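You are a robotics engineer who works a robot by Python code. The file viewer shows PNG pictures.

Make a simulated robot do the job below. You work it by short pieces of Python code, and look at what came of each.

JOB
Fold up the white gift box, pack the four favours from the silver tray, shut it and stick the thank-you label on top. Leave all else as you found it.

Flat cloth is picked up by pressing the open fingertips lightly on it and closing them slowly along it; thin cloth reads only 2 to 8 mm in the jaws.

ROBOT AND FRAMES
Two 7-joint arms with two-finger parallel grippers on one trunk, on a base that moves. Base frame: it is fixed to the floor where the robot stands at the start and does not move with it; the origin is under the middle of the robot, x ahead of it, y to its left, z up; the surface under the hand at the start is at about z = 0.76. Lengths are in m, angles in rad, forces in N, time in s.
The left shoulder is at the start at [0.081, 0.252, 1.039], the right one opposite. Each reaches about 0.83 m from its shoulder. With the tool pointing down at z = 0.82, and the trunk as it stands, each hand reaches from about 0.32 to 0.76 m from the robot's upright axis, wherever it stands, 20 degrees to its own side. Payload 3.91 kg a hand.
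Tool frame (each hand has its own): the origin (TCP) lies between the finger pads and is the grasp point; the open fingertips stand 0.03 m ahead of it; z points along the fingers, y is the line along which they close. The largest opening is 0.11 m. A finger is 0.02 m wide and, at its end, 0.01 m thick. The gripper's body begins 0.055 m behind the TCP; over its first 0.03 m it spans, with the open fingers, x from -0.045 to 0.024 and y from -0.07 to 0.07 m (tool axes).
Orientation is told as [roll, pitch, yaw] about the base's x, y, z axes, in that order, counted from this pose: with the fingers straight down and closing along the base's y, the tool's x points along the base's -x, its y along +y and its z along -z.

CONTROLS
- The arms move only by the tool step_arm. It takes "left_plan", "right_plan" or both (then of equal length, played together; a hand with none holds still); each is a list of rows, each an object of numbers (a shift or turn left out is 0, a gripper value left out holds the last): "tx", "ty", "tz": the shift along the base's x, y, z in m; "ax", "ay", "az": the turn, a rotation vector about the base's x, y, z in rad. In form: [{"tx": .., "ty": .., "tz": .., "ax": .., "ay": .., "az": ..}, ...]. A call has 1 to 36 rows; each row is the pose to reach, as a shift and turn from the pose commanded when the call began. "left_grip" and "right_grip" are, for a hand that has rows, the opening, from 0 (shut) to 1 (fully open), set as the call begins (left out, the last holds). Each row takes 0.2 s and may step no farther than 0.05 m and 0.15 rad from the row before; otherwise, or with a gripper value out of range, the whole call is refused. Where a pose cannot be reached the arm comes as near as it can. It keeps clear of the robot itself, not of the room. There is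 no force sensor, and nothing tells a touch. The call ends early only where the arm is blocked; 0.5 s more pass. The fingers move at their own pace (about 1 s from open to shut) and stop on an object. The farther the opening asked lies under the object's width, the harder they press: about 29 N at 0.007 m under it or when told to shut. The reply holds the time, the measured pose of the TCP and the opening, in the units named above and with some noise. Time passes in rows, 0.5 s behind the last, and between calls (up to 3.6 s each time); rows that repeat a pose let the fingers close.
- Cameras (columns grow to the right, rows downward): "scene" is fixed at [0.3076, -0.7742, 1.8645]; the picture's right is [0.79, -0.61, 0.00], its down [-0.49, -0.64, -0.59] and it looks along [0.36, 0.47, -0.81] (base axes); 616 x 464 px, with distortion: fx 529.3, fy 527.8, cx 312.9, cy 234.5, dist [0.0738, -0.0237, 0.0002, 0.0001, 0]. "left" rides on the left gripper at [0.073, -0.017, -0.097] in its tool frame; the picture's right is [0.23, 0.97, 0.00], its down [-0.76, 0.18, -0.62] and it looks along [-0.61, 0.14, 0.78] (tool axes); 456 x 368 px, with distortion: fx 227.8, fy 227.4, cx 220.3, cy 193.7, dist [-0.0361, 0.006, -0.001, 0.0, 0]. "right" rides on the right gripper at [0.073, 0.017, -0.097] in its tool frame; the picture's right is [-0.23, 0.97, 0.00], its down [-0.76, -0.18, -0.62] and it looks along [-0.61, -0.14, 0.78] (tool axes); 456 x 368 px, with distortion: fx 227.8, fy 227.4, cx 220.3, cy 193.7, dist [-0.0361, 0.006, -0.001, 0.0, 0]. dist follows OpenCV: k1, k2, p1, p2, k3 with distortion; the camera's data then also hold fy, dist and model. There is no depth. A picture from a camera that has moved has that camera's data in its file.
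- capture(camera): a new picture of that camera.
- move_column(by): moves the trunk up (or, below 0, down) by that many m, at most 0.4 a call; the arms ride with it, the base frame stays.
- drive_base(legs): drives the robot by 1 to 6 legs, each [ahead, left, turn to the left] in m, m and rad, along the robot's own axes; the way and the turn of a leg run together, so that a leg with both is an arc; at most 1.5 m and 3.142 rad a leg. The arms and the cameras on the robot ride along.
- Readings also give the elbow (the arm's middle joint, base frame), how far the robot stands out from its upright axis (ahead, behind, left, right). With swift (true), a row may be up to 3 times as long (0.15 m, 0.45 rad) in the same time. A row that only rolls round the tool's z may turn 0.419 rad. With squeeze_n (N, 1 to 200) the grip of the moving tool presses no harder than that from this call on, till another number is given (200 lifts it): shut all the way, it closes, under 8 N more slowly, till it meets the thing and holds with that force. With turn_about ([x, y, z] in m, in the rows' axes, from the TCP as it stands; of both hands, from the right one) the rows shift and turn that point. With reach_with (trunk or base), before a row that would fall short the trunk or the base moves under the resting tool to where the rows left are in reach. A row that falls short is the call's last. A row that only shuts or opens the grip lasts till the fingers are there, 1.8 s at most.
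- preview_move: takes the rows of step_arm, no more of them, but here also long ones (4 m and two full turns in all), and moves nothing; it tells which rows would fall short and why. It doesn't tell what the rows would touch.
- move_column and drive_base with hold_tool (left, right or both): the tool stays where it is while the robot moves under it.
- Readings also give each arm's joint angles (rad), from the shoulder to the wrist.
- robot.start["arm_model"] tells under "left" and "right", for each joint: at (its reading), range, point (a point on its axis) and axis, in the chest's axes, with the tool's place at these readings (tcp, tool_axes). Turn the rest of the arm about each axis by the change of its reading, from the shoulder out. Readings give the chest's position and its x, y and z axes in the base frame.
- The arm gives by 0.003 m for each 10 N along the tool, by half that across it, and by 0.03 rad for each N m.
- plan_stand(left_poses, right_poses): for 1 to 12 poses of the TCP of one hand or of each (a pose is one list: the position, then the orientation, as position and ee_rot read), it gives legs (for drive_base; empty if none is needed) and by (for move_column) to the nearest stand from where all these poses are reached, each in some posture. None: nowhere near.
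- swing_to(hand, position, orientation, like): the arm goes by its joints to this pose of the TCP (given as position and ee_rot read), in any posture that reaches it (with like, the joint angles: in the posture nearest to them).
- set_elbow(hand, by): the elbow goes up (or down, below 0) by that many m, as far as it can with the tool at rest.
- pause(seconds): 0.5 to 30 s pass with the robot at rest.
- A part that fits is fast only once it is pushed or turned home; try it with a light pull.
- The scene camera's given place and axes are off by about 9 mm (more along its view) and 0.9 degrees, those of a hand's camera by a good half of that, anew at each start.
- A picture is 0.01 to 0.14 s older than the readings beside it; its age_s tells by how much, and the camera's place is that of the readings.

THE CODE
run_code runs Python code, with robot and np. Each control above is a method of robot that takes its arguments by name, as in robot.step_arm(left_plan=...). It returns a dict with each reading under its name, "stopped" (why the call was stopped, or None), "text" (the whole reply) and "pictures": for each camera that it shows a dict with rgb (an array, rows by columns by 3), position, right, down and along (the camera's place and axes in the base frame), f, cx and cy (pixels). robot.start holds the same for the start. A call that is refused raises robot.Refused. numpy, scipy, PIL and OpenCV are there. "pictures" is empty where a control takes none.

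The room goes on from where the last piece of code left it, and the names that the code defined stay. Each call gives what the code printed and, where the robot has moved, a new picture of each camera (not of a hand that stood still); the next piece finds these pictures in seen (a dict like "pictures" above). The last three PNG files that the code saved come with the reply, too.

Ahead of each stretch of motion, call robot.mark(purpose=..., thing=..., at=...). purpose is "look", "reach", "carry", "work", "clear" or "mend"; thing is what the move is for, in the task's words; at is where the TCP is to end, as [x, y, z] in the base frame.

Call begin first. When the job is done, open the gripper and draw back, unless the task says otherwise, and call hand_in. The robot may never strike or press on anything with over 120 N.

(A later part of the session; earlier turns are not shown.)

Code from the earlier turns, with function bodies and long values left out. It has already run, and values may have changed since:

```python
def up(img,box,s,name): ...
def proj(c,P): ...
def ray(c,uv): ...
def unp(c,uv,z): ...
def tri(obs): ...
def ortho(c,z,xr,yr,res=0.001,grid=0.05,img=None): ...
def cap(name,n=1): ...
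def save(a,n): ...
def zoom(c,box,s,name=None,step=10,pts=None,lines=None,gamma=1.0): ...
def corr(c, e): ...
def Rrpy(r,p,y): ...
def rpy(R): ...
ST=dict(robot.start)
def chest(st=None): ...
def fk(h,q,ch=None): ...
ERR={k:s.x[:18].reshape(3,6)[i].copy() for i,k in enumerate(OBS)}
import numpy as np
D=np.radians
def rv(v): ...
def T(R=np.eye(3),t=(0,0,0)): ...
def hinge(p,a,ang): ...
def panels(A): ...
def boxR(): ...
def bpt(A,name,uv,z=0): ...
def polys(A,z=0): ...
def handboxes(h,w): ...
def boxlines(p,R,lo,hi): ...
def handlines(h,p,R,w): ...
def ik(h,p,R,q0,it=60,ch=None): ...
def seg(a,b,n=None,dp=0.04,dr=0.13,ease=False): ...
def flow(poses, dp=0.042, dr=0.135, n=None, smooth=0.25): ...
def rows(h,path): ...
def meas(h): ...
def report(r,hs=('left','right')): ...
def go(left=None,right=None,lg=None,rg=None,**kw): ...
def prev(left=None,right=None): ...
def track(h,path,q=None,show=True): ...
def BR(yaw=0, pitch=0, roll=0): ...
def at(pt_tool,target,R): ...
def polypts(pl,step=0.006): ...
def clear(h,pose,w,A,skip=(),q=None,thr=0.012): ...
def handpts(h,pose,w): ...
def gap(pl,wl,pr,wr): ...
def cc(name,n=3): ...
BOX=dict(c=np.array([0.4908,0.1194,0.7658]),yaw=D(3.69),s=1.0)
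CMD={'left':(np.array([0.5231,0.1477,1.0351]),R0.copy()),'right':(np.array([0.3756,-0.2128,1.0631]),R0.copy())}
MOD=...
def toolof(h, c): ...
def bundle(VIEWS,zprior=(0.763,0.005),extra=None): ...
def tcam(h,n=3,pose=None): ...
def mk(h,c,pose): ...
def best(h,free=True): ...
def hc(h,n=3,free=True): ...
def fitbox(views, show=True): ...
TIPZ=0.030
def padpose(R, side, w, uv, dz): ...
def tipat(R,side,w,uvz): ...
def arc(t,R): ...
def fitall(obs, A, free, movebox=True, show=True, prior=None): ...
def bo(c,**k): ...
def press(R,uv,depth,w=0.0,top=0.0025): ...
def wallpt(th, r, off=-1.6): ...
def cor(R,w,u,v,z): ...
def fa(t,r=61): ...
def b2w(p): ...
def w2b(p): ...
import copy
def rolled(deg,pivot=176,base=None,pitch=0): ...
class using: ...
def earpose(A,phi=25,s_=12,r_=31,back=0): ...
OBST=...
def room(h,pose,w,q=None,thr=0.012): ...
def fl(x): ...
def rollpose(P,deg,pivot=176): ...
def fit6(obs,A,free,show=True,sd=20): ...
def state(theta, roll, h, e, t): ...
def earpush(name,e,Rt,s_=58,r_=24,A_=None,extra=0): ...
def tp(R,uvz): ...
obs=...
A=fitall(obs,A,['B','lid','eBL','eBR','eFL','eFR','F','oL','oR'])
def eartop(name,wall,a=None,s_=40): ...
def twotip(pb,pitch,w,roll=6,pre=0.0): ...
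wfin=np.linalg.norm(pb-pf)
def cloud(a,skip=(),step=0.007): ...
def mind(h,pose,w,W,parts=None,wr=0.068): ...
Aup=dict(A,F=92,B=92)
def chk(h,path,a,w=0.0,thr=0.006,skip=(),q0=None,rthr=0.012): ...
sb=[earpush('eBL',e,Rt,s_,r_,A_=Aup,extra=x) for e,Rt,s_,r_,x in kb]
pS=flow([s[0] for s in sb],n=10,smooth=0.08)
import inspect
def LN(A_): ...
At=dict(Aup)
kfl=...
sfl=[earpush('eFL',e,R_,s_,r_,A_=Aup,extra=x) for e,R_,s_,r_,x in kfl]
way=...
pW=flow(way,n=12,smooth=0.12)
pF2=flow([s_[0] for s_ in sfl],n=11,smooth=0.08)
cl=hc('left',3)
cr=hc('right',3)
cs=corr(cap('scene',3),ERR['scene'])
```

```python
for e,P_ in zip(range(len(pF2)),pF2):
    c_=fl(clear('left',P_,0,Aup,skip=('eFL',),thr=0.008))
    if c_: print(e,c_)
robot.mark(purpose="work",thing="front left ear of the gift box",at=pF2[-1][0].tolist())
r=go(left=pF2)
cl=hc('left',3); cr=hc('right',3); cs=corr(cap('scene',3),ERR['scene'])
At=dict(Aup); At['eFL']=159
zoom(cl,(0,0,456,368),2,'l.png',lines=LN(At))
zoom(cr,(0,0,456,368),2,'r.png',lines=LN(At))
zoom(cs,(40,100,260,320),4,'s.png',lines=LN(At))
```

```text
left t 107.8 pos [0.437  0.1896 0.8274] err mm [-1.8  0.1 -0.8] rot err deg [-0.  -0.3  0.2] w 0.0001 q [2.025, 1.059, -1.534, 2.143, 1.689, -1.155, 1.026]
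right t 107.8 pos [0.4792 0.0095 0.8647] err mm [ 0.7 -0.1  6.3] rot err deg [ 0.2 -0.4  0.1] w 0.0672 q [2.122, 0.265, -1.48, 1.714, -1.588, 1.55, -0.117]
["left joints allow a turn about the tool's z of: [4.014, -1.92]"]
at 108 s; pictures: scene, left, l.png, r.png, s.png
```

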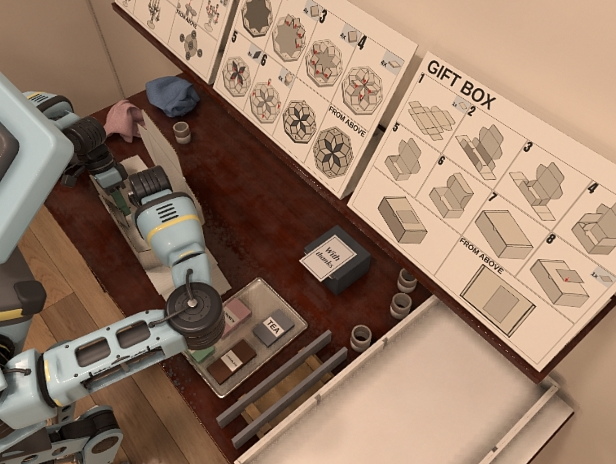

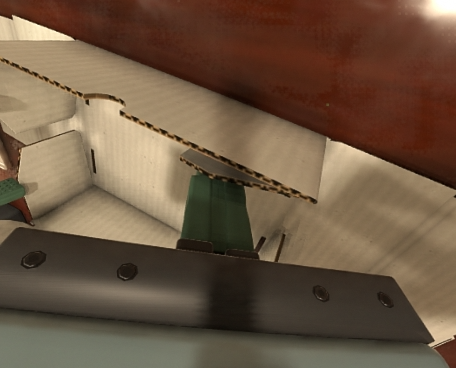

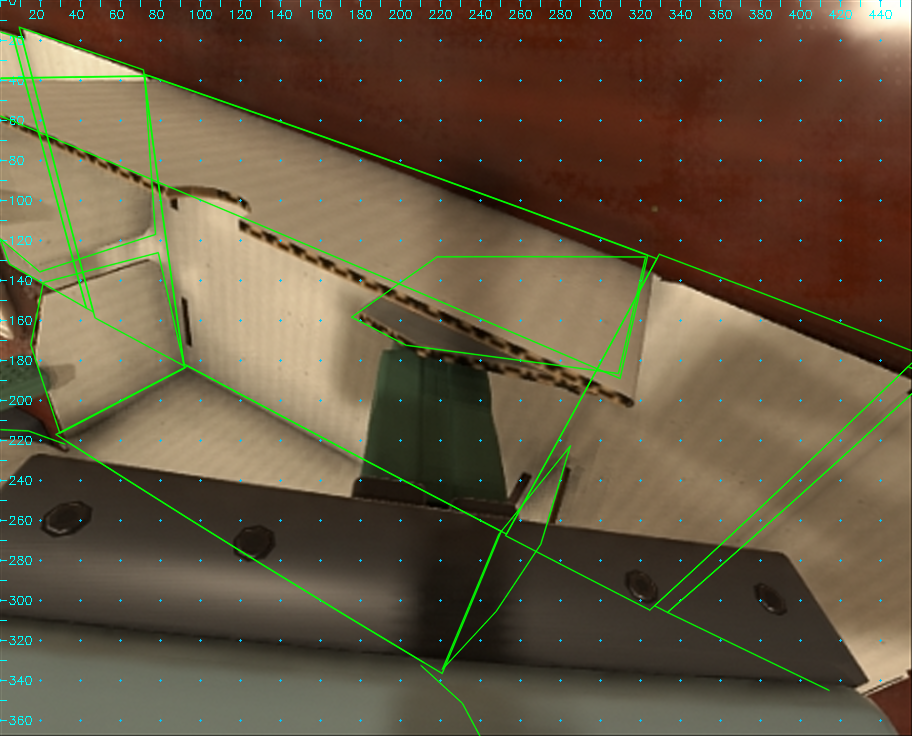

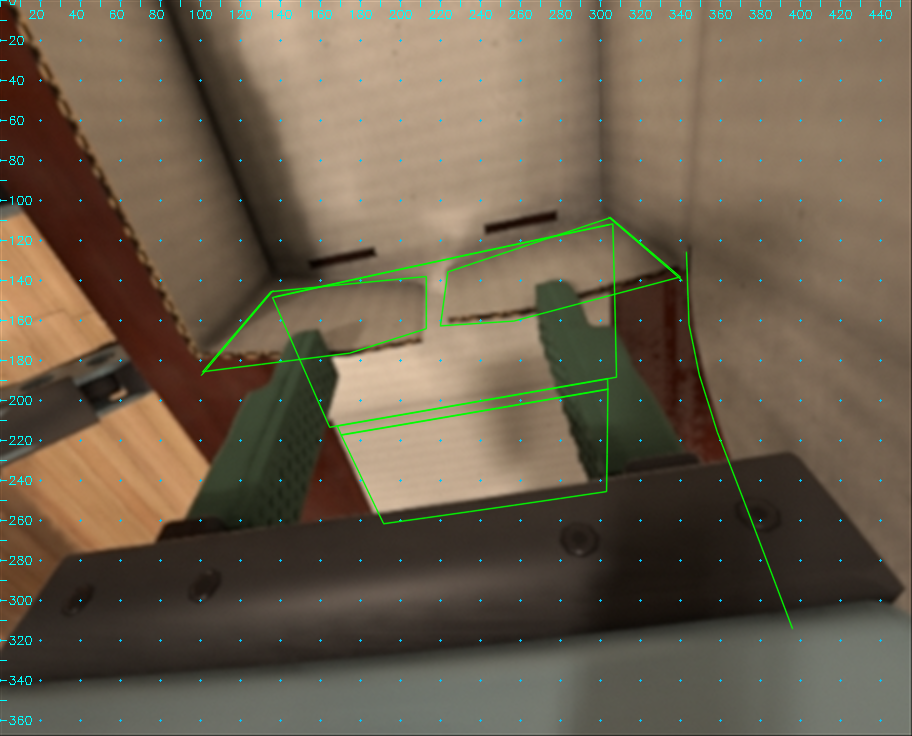

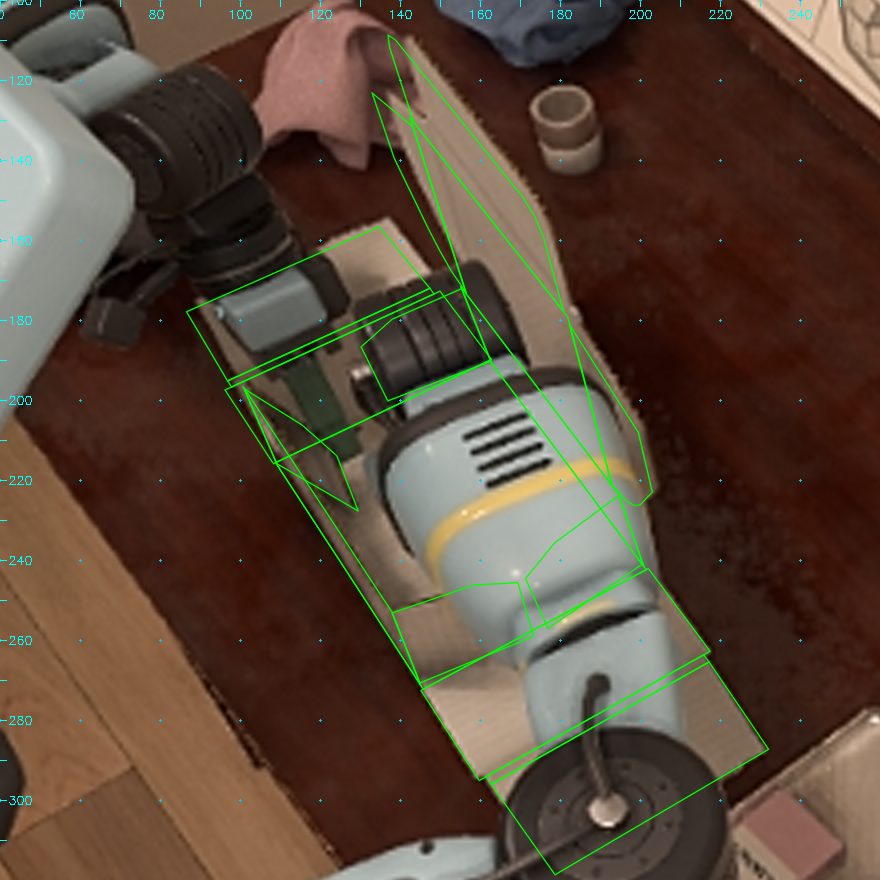

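```python
print(MOD if len(str(MOD))<3000 else list(MOD.keys()))
print(obs[:2] if isinstance(obs,list) else obs)
```

```text
{'sRb0': (24.5, -101), 'sRb1': (55.8, -101), 'sRf0': (-55.8, -101), 'sRf1': (-24.5, -101), 'sLb0': (24.5, 101), 'sLb1': (55.8, 101), 'sLf0': (-55.8, 101), 'sLf1': (-24.5, 101), 'iRb': (70.5, -267.3), 'iRf': (-70.5, -267.3), 'iLb': (70.5, 267.3), 'iLf': (-70.5, 267.3), 'nRb': (77.5, -185.8), 'nRf': (-77.5, -185.8), 'nLb': (77.5, 185.8), 'nLf': (-77.5, 185.8), 'eRbt': (136, -176.7), 'eLbt': (136, 176.7), 'eRft': (-136, -176.7), 'eLbc': (149, 152), 'eRfc': (-149, -152), 'cRb': (77.6, -105), 'cLb': (77.6, 105), 'cRf': (-77.6, -105), 'dRf': (272.7, -166.5), 'dLf': (272.7, 166.5), 'dRm': (219, -165.7), 'dLm': (219, 165.7), 'tR': (305, -92), 'tL': (305, 92), 'cLf': (-77.6, 105), 'fL': (-153.7, 105.3), 'fR': (-153.7, -105.3), 'notch': (-143.6, -1.0)}
[({'position': array([ 0.30814336, -0.78290112,  1.86983442]), 'right': array([ 0.80150667, -0.59794407,  0.00607762]), 'down': array([-0.47938761, -0.64868125, -0.5910372 ]), 'along': array([ 0.35730923,  0.47080648, -0.8066106 ]), 'f': 529.3, 'cx': 312.9, 'cy': 234.5, 'fy': 527.8, 'dist': array([ 0.0738, -0.0237,  0.0002,  0.0001,  0.    ]), 'model': 'radial', 'age_s': 0.037, 'rgb': array([[[149, 120,  96],
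        [150, 121,  97],
        [150, 120,  97],
        ...,
        [217, 180, 150],
        [217, 181, 151],
        [216, 181, 150]],

       [[151, 121,  97],
        [150, 121,  97],
        [149, 120,  97],
        ...,
        [217, 181, 150],
        [217, 180, 151],
        [217, 181, 151]],

       [[150, 121,  98],
        [150, 121,  98],
        [150, 121,  98],
        ...,
        [218, 180, 151],
        [218, 181, 151],
        [217, 181, 151]],

       ...,

       [[ 66,  57,  47],
        [ 79,  70,  60],
        [ 88,  78,  69],
        ...,
        [172, 140, 112],
        [173, 140, 113],
        [173, 139, 112]],

       [[ 93,  86,  77],
        [100,  93,  84],
        [103,  96,  87],
        ...,
        [172, 140, 112],
        [173, 139, 112],
        [173, 140, 112]],

       [[ 79,  73,  64],
        [ 66,  61,  52],
        [ 44,  39,  31],
        ...,
        [173, 140, 112],
        [173, 140, 112],
        [173, 140, 113]]], shape=(464, 616, 3), dtype=uint8)}, 'base', (-55.8, 101, 1.3), (117, 213.7)), ({'position': array([ 0.30814336, -0.78290112,  1.86983442]), 'right': array([ 0.80150667, -0.59794407,  0.00607762]), 'down': array([-0.47938761, -0.64868125, -0.5910372 ]), 'along': array([ 0.35730923,  0.47080648, -0.8066106 ]), 'f': 529.3, 'cx': 312.9, 'cy': 234.5, 'fy': 527.8, 'dist': array([ 0.0738, -0.0237,  0.0002,  0.0001,  0.    ]), 'model': 'radial', 'age_s': 0.037, 'rgb': array([[[149, 120,  96],
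        [150, 121,  97],
        [150, 120,  97],
        ...,
        [217, 180, 150],
        [217, 181, 151],
        [216, 181, 150]],

       [[151, 121,  97],
        [150, 121,  97],
        [149, 120,  97],
        ...,
        [217, 181, 150],
        [217, 180, 151],
        [217, 181, 151]],

       [[150, 121,  98],
        [150, 121,  98],
        [150, 121,  98],
        ...,
        [218, 180, 151],
        [218, 181, 151],
        [217, 181, 151]],

       ...,

       [[ 66,  57,  47],
        [ 79,  70,  60],
        [ 88,  78,  69],
        ...,
        [172, 140, 112],
        [173, 140, 113],
        [173, 139, 112]],

       [[ 93,  86,  77],
        [100,  93,  84],
        [103,  96,  87],
        ...,
        [172, 140, 112],
        [173, 139, 112],
        [173, 140, 112]],

       [[ 79,  73,  64],
        [ 66,  61,  52],
        [ 44,  39,  31],
        ...,
        [173, 140, 112],
        [173, 140, 112],
        [173, 140, 113]]], shape=(464, 616, 3), dtype=uint8)}, 'base', (-24.5, 101, 1.3), (128, 208.5))]
at 108 s; pictures: none, as the robot has not moved
```

```python
zoom(cl,(240,100,456,300),4,'l.png',gamma=0.8)
zoom(cl,(0,0,200,230),4,'l2.png',gamma=0.8)
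zoom(cr,(90,90,360,270),4,'r.png',gamma=0.8)
```

```text
at 108 s; pictures: l.png, l2.png, r.png
```

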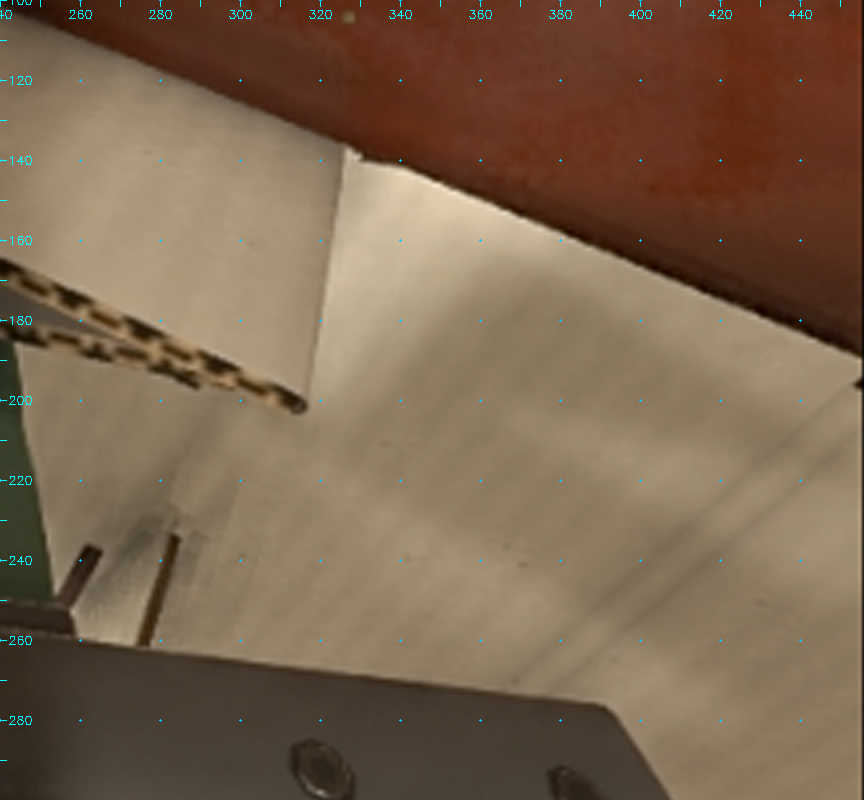

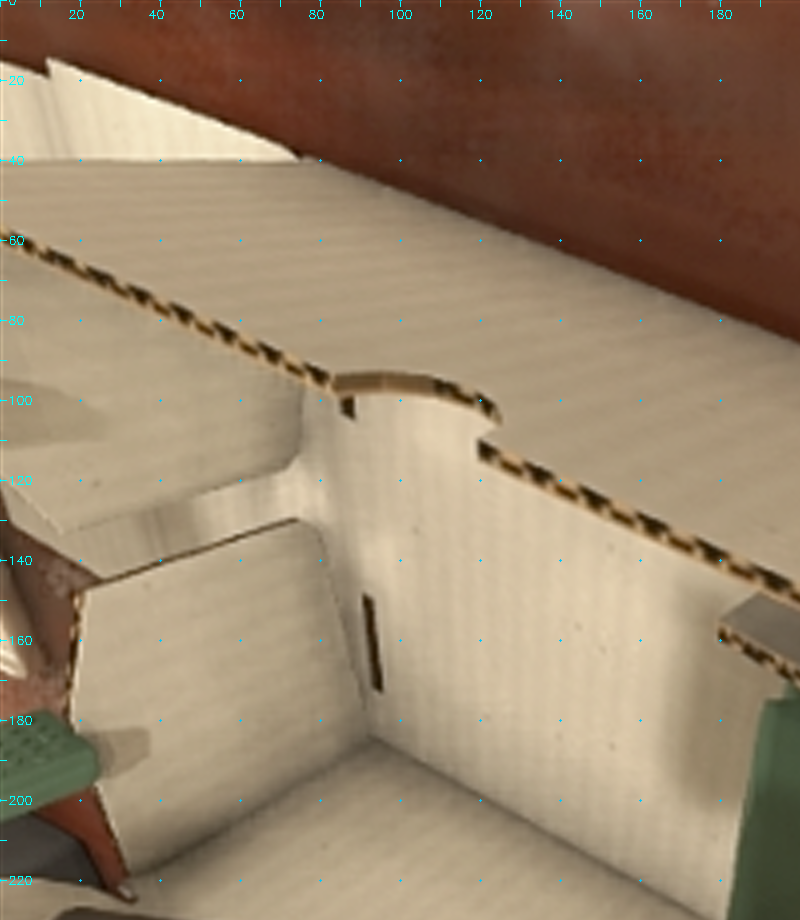

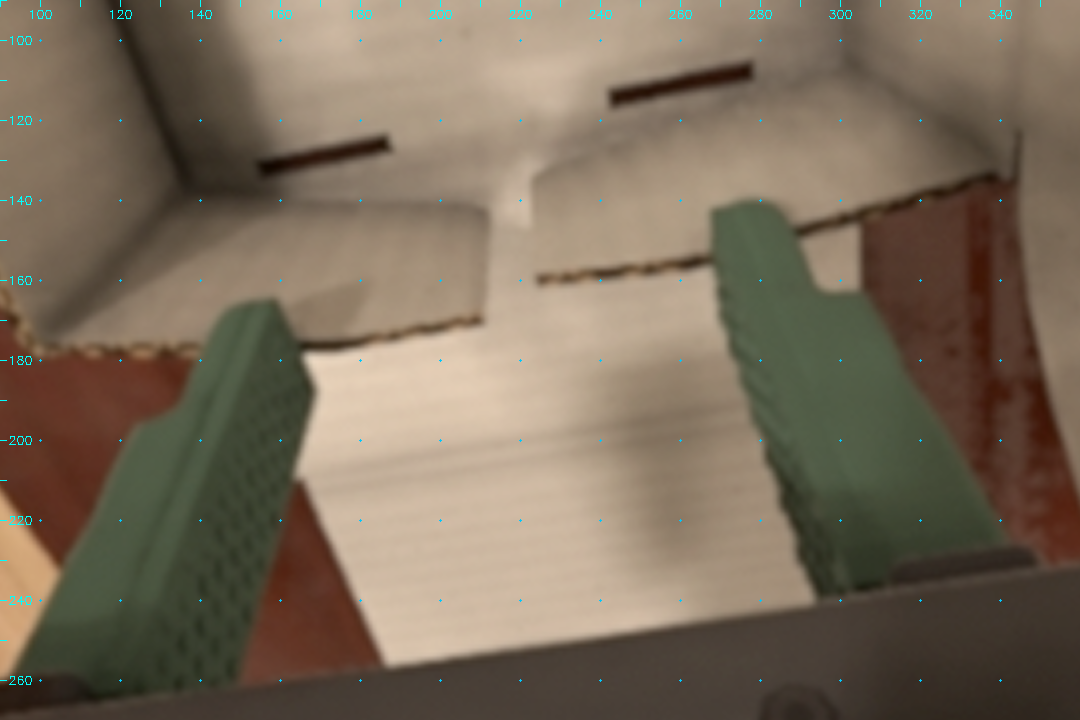

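```python
cr=hc('right',4,False); cl=hc('left',4,False)
ob=bo(cr,sRf0=(155,132.3),sRf1=(187.3,125.5),sRb0=(242.5,114.5),sRb1=(278,107.3))+bo(cl,sRb0=(92,148.7),sRb1=(94.7,172.7),sLb0=(263.3,236.7),nRf=(12,14.5),cLf=(327,136.5))
ob+=[(cl,'F',(-153.7,105.3,0),(316,201.5))]
At=dict(Aup); At['eFL']=159
BOXp=copy.deepcopy(BOX)
o=fitall(ob,At,['F'])
print(o); print(BOX)
zoom(cl,(0,0,456,368),2,'l.png',lines=LN(At))
zoom(cr,(0,0,456,368),2,'r.png',lines=LN(At))
zoom(cs,(40,100,260,320),4,'s.png',lines=LN(At))
```

```text
box [0.4826 0.1255] -1.65 {'F': np.float64(90.2)} res [-0.6 -0.3  0.5 -0.5  0.1 -0.7  1.2 -0.8 -0.5  0.2 -0.4 -0.4  0.  -0.1
 -2.1 -0.8 -0.5 -0.3  0.2  0.2]
{'F': np.float64(90.2014766420273), 'eFL': 159, 'eFR': 83, 'B': 92, 'eBR': 83, 'eBL': 83, 'lid': -3, 'oL': 0, 'oR': 0}
{'c': array([0.48255759, 0.12551032, 0.7619    ]), 'yaw': np.float64(-0.028869816637201787), 's': np.float64(1.0076994284057896), 'tilt': array([[1., 0., 0.],
       [0., 1., 0.],
       [0., 0., 1.]])}
at 108 s; pictures: l.png, r.png, s.png
```

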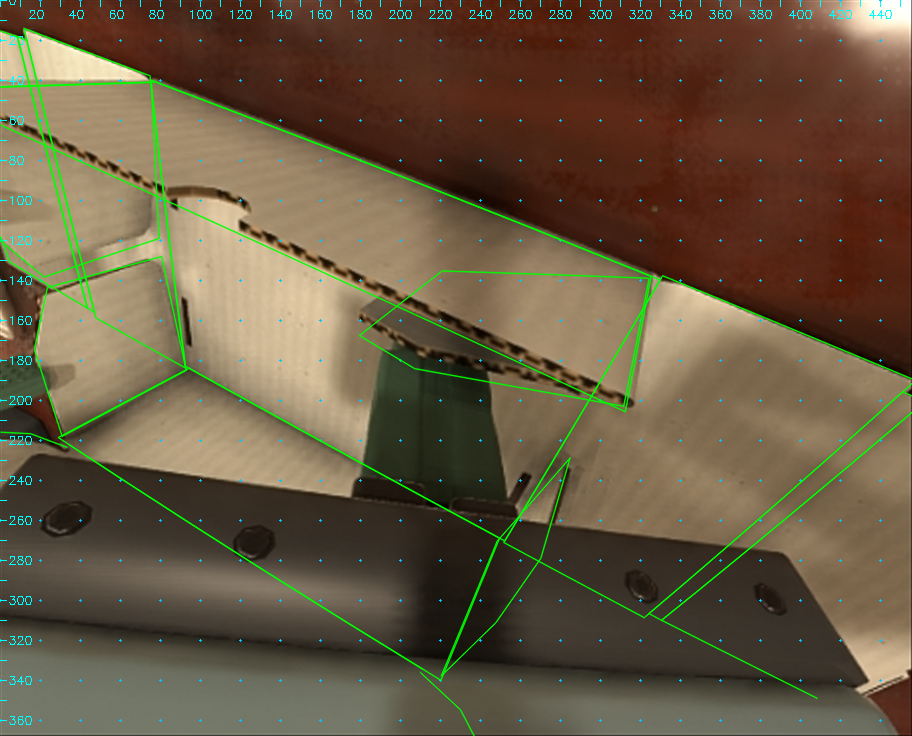

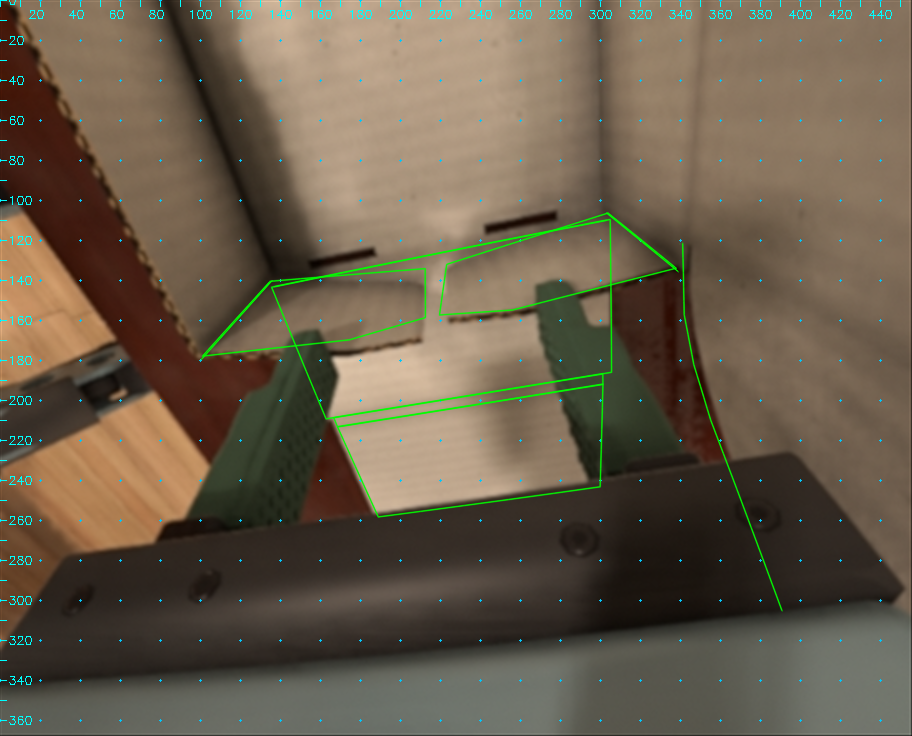

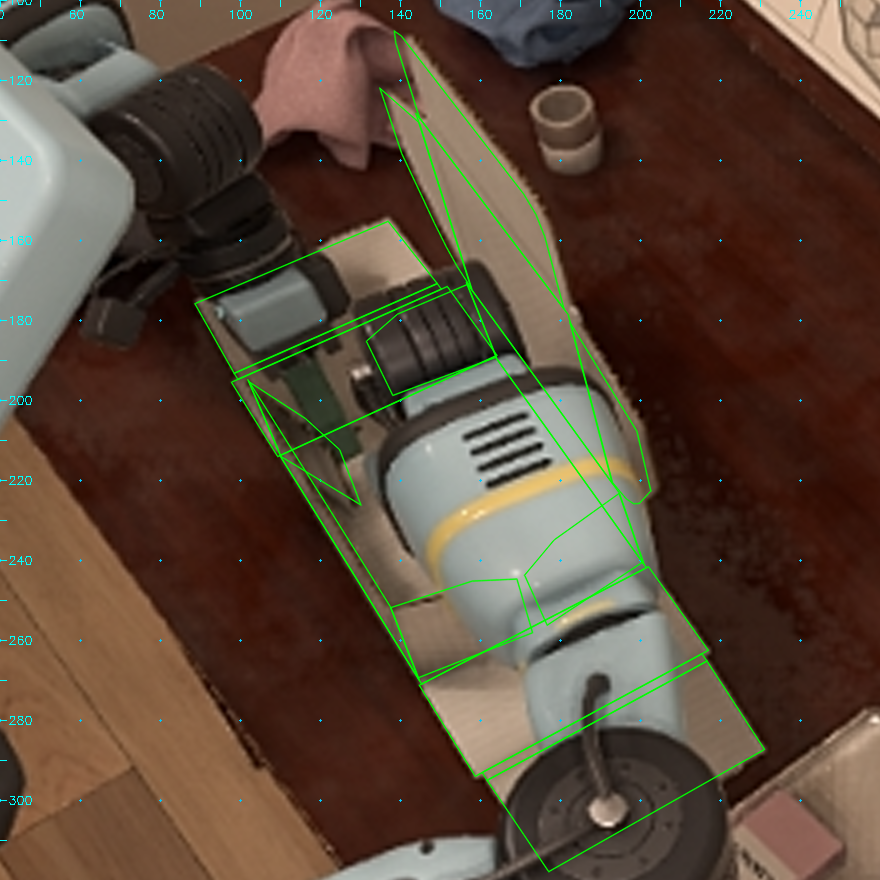

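```python
Aup.update(F=90.2,B=90.5,eFL=85,eFR=77,eBR=82)
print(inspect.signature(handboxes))
try: print(handboxes('left',0.0))
except Exception as e: print(e); print(handboxes(0.0))
print(OBST)
pr_,Rr_=meas('right')[:2] if isinstance(meas('right'),tuple) else (None,None)
print(pr_,Rr_)
for sgn in (1,-1):
    print(w2b(pr_+Rr_@np.array([0,sgn*(0.0672/2+0.005),TIPZ])).round(1))
print(polys(Aup)['iL'], [w2b(x).round(1) for x in polys(Aup)['eBR']])
print(ST.keys() if isinstance(ST,dict) else ST)
print(r['text'])
```

```text
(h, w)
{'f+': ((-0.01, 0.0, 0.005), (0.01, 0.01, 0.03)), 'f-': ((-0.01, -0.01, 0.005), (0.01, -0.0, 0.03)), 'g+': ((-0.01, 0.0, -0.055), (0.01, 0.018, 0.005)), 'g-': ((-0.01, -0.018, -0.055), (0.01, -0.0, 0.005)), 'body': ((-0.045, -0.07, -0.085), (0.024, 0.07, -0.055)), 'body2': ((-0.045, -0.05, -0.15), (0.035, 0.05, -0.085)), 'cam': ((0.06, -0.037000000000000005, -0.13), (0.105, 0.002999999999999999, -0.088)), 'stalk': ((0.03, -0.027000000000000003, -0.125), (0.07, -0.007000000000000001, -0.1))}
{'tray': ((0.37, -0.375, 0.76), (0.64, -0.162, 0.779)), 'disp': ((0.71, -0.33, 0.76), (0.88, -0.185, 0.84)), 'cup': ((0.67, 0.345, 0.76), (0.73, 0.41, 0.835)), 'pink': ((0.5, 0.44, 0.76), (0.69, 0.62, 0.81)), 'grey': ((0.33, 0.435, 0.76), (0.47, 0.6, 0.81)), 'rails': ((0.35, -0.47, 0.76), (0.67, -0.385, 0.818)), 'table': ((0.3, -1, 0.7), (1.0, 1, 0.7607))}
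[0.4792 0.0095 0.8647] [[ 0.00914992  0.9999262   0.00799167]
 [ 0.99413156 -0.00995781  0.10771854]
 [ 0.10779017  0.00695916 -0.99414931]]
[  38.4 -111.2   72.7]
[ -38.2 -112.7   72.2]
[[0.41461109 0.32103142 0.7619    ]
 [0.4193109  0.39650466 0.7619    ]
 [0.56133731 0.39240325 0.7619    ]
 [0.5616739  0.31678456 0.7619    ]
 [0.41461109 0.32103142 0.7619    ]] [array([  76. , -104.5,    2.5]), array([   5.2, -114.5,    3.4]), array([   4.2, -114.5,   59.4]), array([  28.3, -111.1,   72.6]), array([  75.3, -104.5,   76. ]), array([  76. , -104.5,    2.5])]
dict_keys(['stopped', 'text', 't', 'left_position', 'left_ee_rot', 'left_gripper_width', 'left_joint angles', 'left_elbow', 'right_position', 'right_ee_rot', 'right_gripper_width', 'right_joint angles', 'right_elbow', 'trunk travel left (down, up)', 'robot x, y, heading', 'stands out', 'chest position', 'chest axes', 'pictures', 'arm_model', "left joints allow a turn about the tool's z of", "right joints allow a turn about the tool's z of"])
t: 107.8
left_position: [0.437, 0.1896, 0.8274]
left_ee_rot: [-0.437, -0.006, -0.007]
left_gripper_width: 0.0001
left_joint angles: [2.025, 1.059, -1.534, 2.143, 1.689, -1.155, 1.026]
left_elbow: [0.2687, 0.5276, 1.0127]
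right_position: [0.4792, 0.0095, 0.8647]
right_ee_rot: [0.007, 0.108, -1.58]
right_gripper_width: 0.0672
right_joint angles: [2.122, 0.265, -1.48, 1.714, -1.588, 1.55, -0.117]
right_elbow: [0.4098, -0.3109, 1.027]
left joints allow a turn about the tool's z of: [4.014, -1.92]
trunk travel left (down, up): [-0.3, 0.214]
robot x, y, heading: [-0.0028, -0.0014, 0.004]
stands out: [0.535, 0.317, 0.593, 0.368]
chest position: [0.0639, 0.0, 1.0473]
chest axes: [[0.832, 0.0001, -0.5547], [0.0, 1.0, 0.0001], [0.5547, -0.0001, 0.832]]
at 108 s; pictures: none, as the robot has not moved
```

```python
for px in [(91,160),(75,165),(100,138),(131,141),(115,133)]:
    print(px, unp(cs,px,0.765).round(3), unp(cs,px,0.79).round(3))
Aup.update(eFL=159)
sfl2=[earpush('eFL',e,R_,s_,r_,A_=Aup,extra=x) for e,R_,s_,r_,x in kfl]
Aup.update(eFL=85)
RL25=BR(0,0,-25)
waitL=tp(RL25,(0,287,24))
way=[sfl2[5][0],sfl2[4][0],sfl2[3][0],tp(BR(0,-1,-27),(-12,175,40)),tp(RL25,(-3,262,34)),waitL]
pW=flow(way,n=10,smooth=0.1) if False else None
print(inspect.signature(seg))
pW=flow([CMD['left']]+way,n=11,smooth=0.1)
for P_ in pW: print(w2b(P_[0]+P_[1][:,2]*TIPZ).round(1), fl(room('left',P_,0.0)))
chk('left',pW[3:],Aup,0.0)
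print(robot.preview_move(left_plan=rows('left',pW))['text'])
under=tp(RL25,(0,253,10))
print(fl(room('left',under,0.0,thr=0.03)))
```

```text
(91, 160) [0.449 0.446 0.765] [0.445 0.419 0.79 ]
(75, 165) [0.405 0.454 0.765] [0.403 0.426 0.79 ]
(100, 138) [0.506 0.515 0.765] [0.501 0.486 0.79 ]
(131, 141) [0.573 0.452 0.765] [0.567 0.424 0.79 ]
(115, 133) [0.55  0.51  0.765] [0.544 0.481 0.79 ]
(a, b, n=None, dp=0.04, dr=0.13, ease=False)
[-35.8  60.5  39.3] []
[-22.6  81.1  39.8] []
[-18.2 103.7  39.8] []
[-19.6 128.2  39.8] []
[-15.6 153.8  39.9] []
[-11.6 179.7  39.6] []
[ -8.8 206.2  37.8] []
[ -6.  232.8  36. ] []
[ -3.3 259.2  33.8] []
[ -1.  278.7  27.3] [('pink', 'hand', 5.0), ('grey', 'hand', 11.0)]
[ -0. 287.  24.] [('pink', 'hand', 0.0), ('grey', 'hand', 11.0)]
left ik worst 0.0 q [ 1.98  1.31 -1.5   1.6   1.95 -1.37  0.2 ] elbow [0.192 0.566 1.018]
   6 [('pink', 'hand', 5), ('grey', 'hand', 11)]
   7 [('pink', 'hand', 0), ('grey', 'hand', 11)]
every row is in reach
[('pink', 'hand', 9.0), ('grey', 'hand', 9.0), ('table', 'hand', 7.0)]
at 108 s; pictures: scene
```

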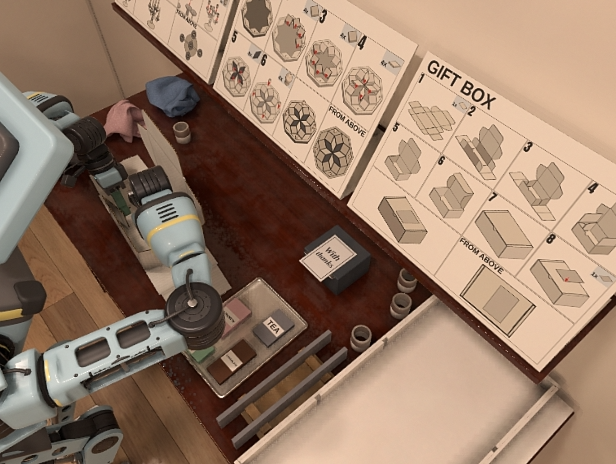

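```python
OBST['pink']=((0.495,0.485,0.76),(0.69,0.62,0.81)); OBST['pink2']=((0.545,0.43,0.76),(0.69,0.62,0.81)); OBST['grey']=((0.33,0.425,0.76),(0.46,0.6,0.81))
def bv(u=0,v=0,z=0): return (boxR()@np.array([u,v,z],float))*1e-3
R0p=(CMD['right'][0].copy(),CMD['right'][1].copy())
def Roff(v,z,u=0): return (R0p[0]+bv(u,v,z),R0p[1])
pWl=pW+[pW[-1]]
pRr=[Roff(0,-0.4*min(i,7)) for i in range(1,10)]+[Roff(-4,-3.4),Roff(-9,-4.0),Roff(-13,-4.5)]
print(len(pWl),len(pRr))
robot.mark(purpose="reach",thing="left side flap of the gift box",at=waitL[0].tolist())
r=go(left=pWl,right=pRr,rg=0.0725/0.11)
cl=hc('left',3,False); cr=hc('right',3,False); cs=corr(cap('scene',3),ERR['scene'])
zoom(cl,(0,0,456,368),2,'l.png',lines=LN(Aup))
zoom(cr,(0,0,456,368),2,'r.png',lines=LN(Aup))
zoom(cs,(40,100,260,320),4,'s.png',lines=LN(Aup))
```

```text
12 12
left t 110.7 pos [0.4907 0.4276 0.8139] err mm [-0.6  0.3  0.6] rot err deg [ 0.2 -0.3  0.3] w 0.0001 q [1.918, 1.314, -1.447, 1.602, 1.936, -1.365, 0.195]
right t 110.7 pos [ 0.479  -0.0019  0.8639] err mm [ 0.9  1.5 10. ] rot err deg [ 0.4 -0.6  0.2] w 0.0721 q [2.108, 0.304, -1.485, 1.744, -1.597, 1.539, -0.127]
["left joints allow a turn about the tool's z of: [3.142, -2.793]", "right joints allow a turn about the tool's z of: [3.142, -2.793]"]
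at 111 s; pictures: scene, right, left, l.png, r.png, s.png
```

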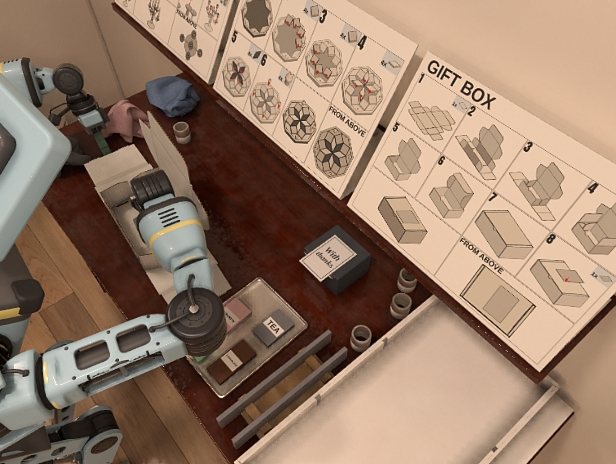

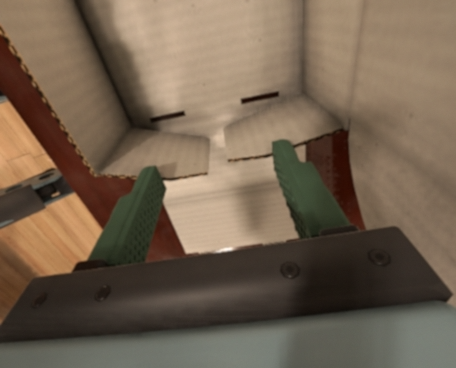

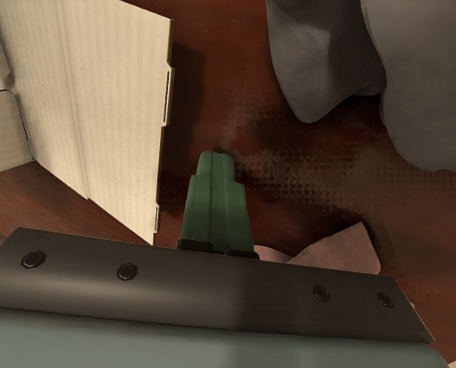

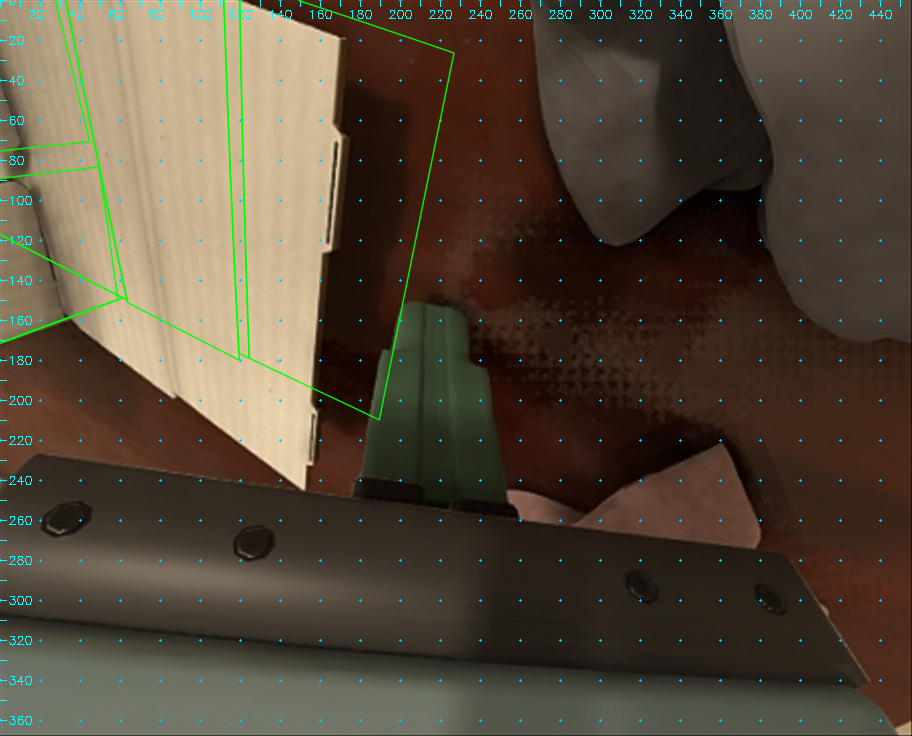

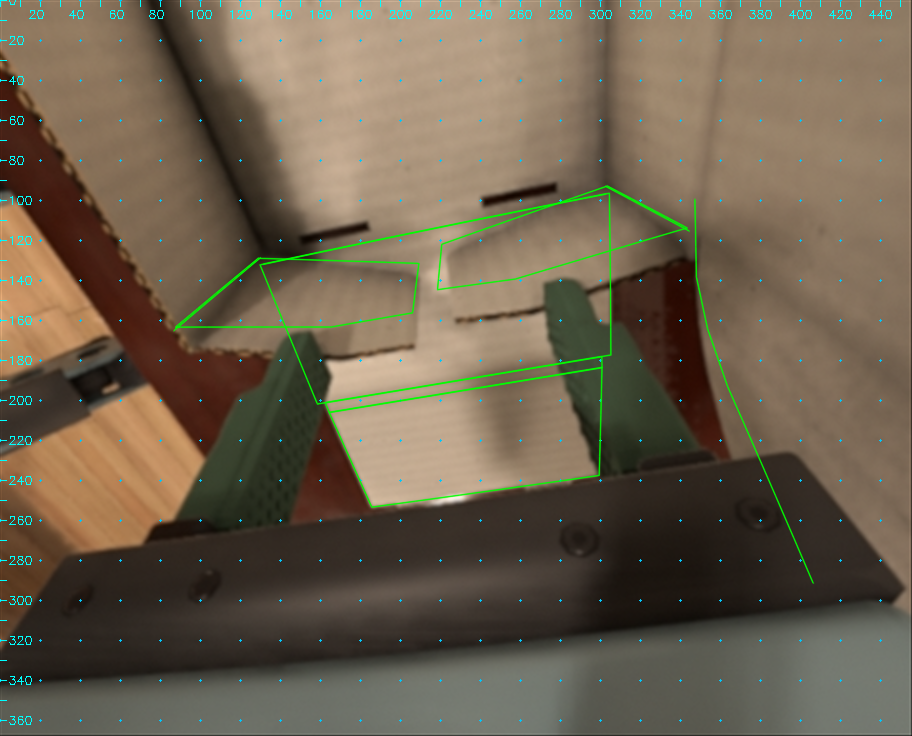

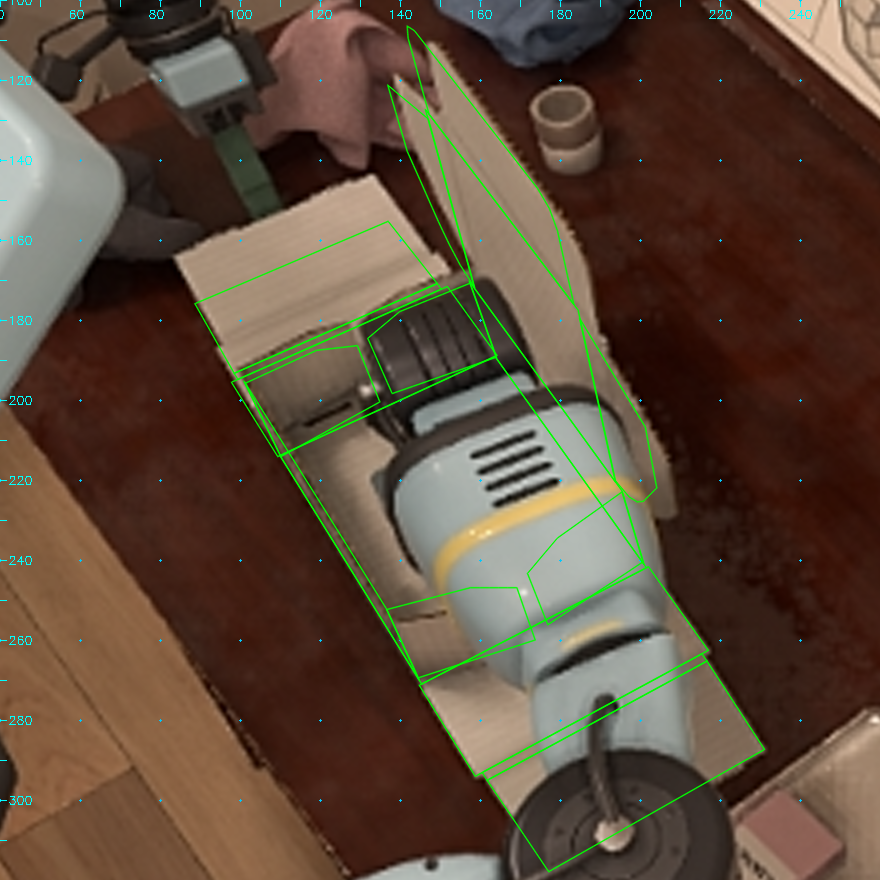

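```python
for a_,b_ in [((171,19),(83.5,164)),((152,245),(133.5,143.5))]:
    t_=tri([(cl,a_),(cs,b_)]); t_=t_[0] if isinstance(t_,tuple) else t_
    print(w2b(t_).round(1))
# roll angle about right base edge that fits
def tiltpt(p,th):
    p=np.array(p,float); v=p[1]+108; z=p[2]
    return np.array([p[0],-108+v*np.cos(D(th))-z*np.sin(D(th)),v*np.sin(D(th))+z*np.cos(D(th))])
for th in (5,5.5,6,6.5,7):
    print(th,[np.round(proj(cl,b2w(tiltpt(p,th))),1) for p in [(-70.5,267.3,0),(70.5,267.3,0),(77.5,185.8,0)]],tiltpt((0,267.3,0),th).round(1))
zoom(cl,(120,0,260,260),4,'l.png',gamma=0.8)
```

```text
[-68.9 263.5  48.6]
[ 72.5 262.7  49. ]
5 [array([196.4,  19.8]), array([167.9, 231.1]), array([ 98.5, 191.8])] [  0.  265.9  32.7]
5.5 [array([192.1,  18.9]), array([165.2, 233.4]), array([ 96.1, 193. ])] [  0.  265.6  36. ]
6 [array([187.6,  17.9]), array([162.5, 235.8]), array([ 93.6, 194.3])] [  0.  265.2  39.2]
6.5 [array([182.7,  16.8]), array([159.6, 238.3]), array([ 91.1, 195.5])] [  0.  264.9  42.5]
7 [array([177.6,  15.7]), array([156.7, 240.7]), array([ 88.5, 196.8])] [  0.  264.5  45.7]
at 111 s; pictures: l.png
```

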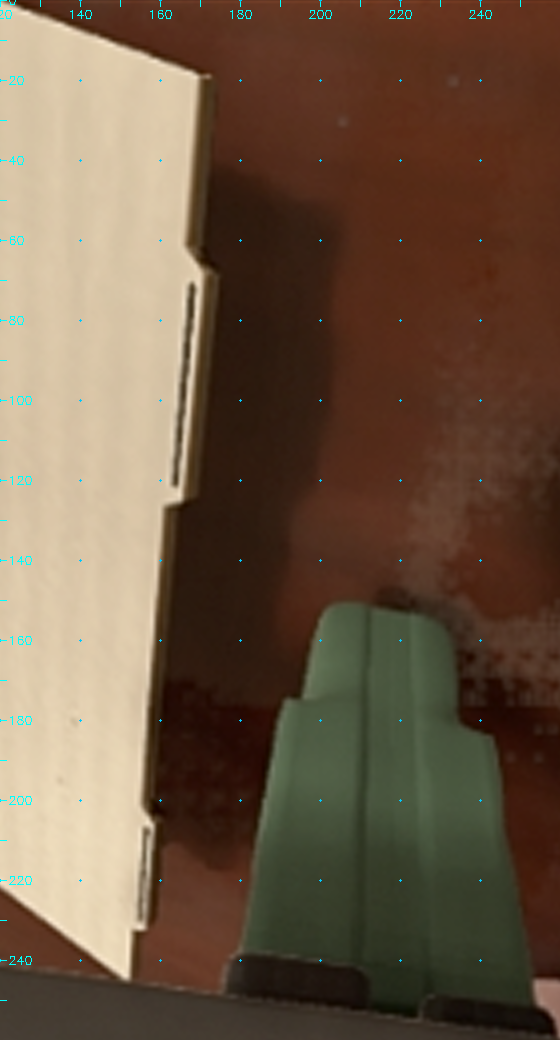

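```python
def sideA(S,a,rho,base=None,rho2=None):
    A_=dict(Aup if base is None else base); A_['o'+S]=a; A_['r'+S]=rho; A_['i'+S]=rho if rho2 is None else rho2; return A_
def wallP(S,a,rho,d,u=0,z=-1.25):
    sg=1 if S=='L' else -1
    return bpt(sideA(S,a,rho),'i'+S,(u,sg*(192.2+d)),z)
print(w2b(wallP('L',90,90,75)).round(1),w2b(wallP('L',90,45,35)).round(1),w2b(wallP('L',0,0,75)).round(1))
def sidepose(S,t,w,pt,kind,lam=0,yaw=0,pitch=0):
    sg=1 if S=='L' else -1
    R_=BR(yaw,pitch,-sg*t)
    y={'face':w/2+0.014,'out':w/2+0.010,'pad':w/2}[kind]
    return at(np.array([0,-sg*y,TIPZ-lam*1e-3]),pt,R_)
K0=sidepose('L',25,0,b2w(np.array([0,263,47.5])),'face',36)
K1=sidepose('L',25,0,wallP('L',24,4,75),'face',36)
K1b=sidepose('L',25,0,wallP('L',36,6,75),'face',36)
K2=sidepose('L',25,0,wallP('L',48,8,75),'face',36)
pre=tp(RL25,(0,272,12))
pa=[pre,K0]+flow([K0,K1,K1b,K2],n=6,smooth=0.1)
for P_ in pa: print(w2b(P_[0]+P_[1][:,2]*TIPZ).round(1), fl(room('left',P_,0.0)))
pb_=[Roff(-13,-4.5),Roff(-13,-4.5),Roff(-5,-4),Roff(5,-3.5),Roff(14,-3.5),Roff(20,-3.5),Roff(20,-3.5),Roff(20,-3.5)]
W2=0.048
keys2=[(70,13,37,25,'out'),(82,17,36,25,'out'),(89,24,35,25,'out'),(90,34,35,25,'out'),(90,45,35,25,'pad')]
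K3=[sidepose('L',t,W2,wallP('L',a,rho,d),k) for a,rho,d,t,k in keys2]
for (a,rho,d,t,k),P_ in zip(keys2,K3):
    oc=P_[0]+P_[1]@np.array([0,W2/2,TIPZ])
    print(a,rho,w2b(P_[0]+P_[1][:,2]*TIPZ).round(1),'outer pad',w2b(oc).round(1),fl(clear('left',P_,W2,sideA('L',a,rho),thr=0.012)),gap(P_,W2,pb_[-1],0.072))
q=track('left',pa+flow([K2]+K3,n=8))
print(robot.preview_move(left_plan=rows('left',pa+flow([K2]+K3,n=8)))['text'])
```

```text
[  0.  100.2   2.3] [-0.  68.2 83.3] [  0.  267.2  -1.2]
[  0. 272.  12.] [('pink', 'hand', 11.0), ('table', 'hand', 9.0)]
[ -0.  260.5   9.3] [('pink', 'hand', 9.0), ('table', 'hand', 6.0), ('pink2', 'hand', 11.0)]
[  0.  254.5  20.3] []
[  0.  242.9  40. ] []
[ -0.  230.   58.5] []
[ -0.  214.7  74.9] []
[ -0.  201.1  86.6] []
[ -0.  195.1  91.8] []
70 13 [ -0.  163.2 102.1] outer pad [ -0.  184.8  92.1] [('iL', 'f-', 1.3), ('iL', 'g-', 7.3)] 138.3
82 17 [ -0.  133.6 102. ] outer pad [ -0.  155.2  91.9] [('iL', 'f-', 1.3)] 108.6
89 24 [ -0.  112.5  94.1] outer pad [ -0.  134.1  84.1] [('iL', 'f-', 1.3)] 86.6
90 34 [ -0.  102.8  83. ] outer pad [ -0.  124.4  72.9] [('iL', 'f-', 0.8)] 76.2
90 45 [-0.  89.8 73.3] outer pad [ -0.  111.4  63.2] [('eBL', 'f+', 0.5), ('eFL', 'f+', 1.3), ('oL', 'f+', 3.6), ('rL', 'f+', 9.2), ('iL', 'f-', 1.3)] 64.0
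left ik worst 0.0001 q [ 2.03  1.05 -1.43  1.94  1.82 -1.29  0.82] elbow [0.269 0.526 1.022]
every row is in reach
at 111 s; pictures: scene
```

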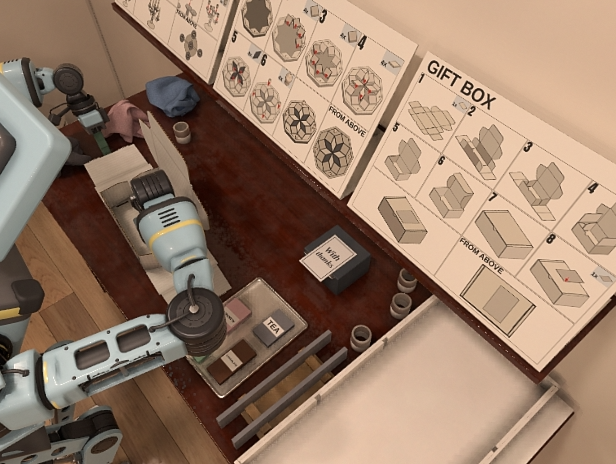

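```python
robot.mark(purpose="work",thing="left side wall of the gift box",at=pa[-1][0].tolist())
r=go(left=pa,right=pb_)
cl=hc('left',3,False); cr=hc('right',3,False); cs=corr(cap('scene',3),ERR['scene'])
Aup.update(eFR=110,eBR=110,F=89.5,B=89.5)
At=sideA('L',48,8)
zoom(cl,(0,0,456,368),2,'l.png',lines=LN(At))
zoom(cr,(0,0,456,368),2,'r.png',lines=LN(At))
zoom(cs,(40,100,260,320),4,'s.png',lines=LN(At))
```

```text
left t 112.6 pos [0.488  0.3349 0.8808] err mm [-0.6  0.2 -0.8] rot err deg [ 0.2 -0.2  0.2] w 0.0001 q [2.096, 1.239, -1.447, 1.817, 1.937, -1.41, 0.534]
right t 112.6 pos [0.4809 0.0298 0.8649] err mm [ 1.8  0.2 10. ] rot err deg [ 0.1 -0.6  0.3] w 0.0719 q [2.121, 0.204, -1.48, 1.656, -1.597, 1.55, -0.115]
["left joints allow a turn about the tool's z of: [3.491, -2.443]", "right joints allow a turn about the tool's z of: [3.142, -2.793]"]
at 113 s; pictures: scene, right, left, l.png, r.png, s.png
```

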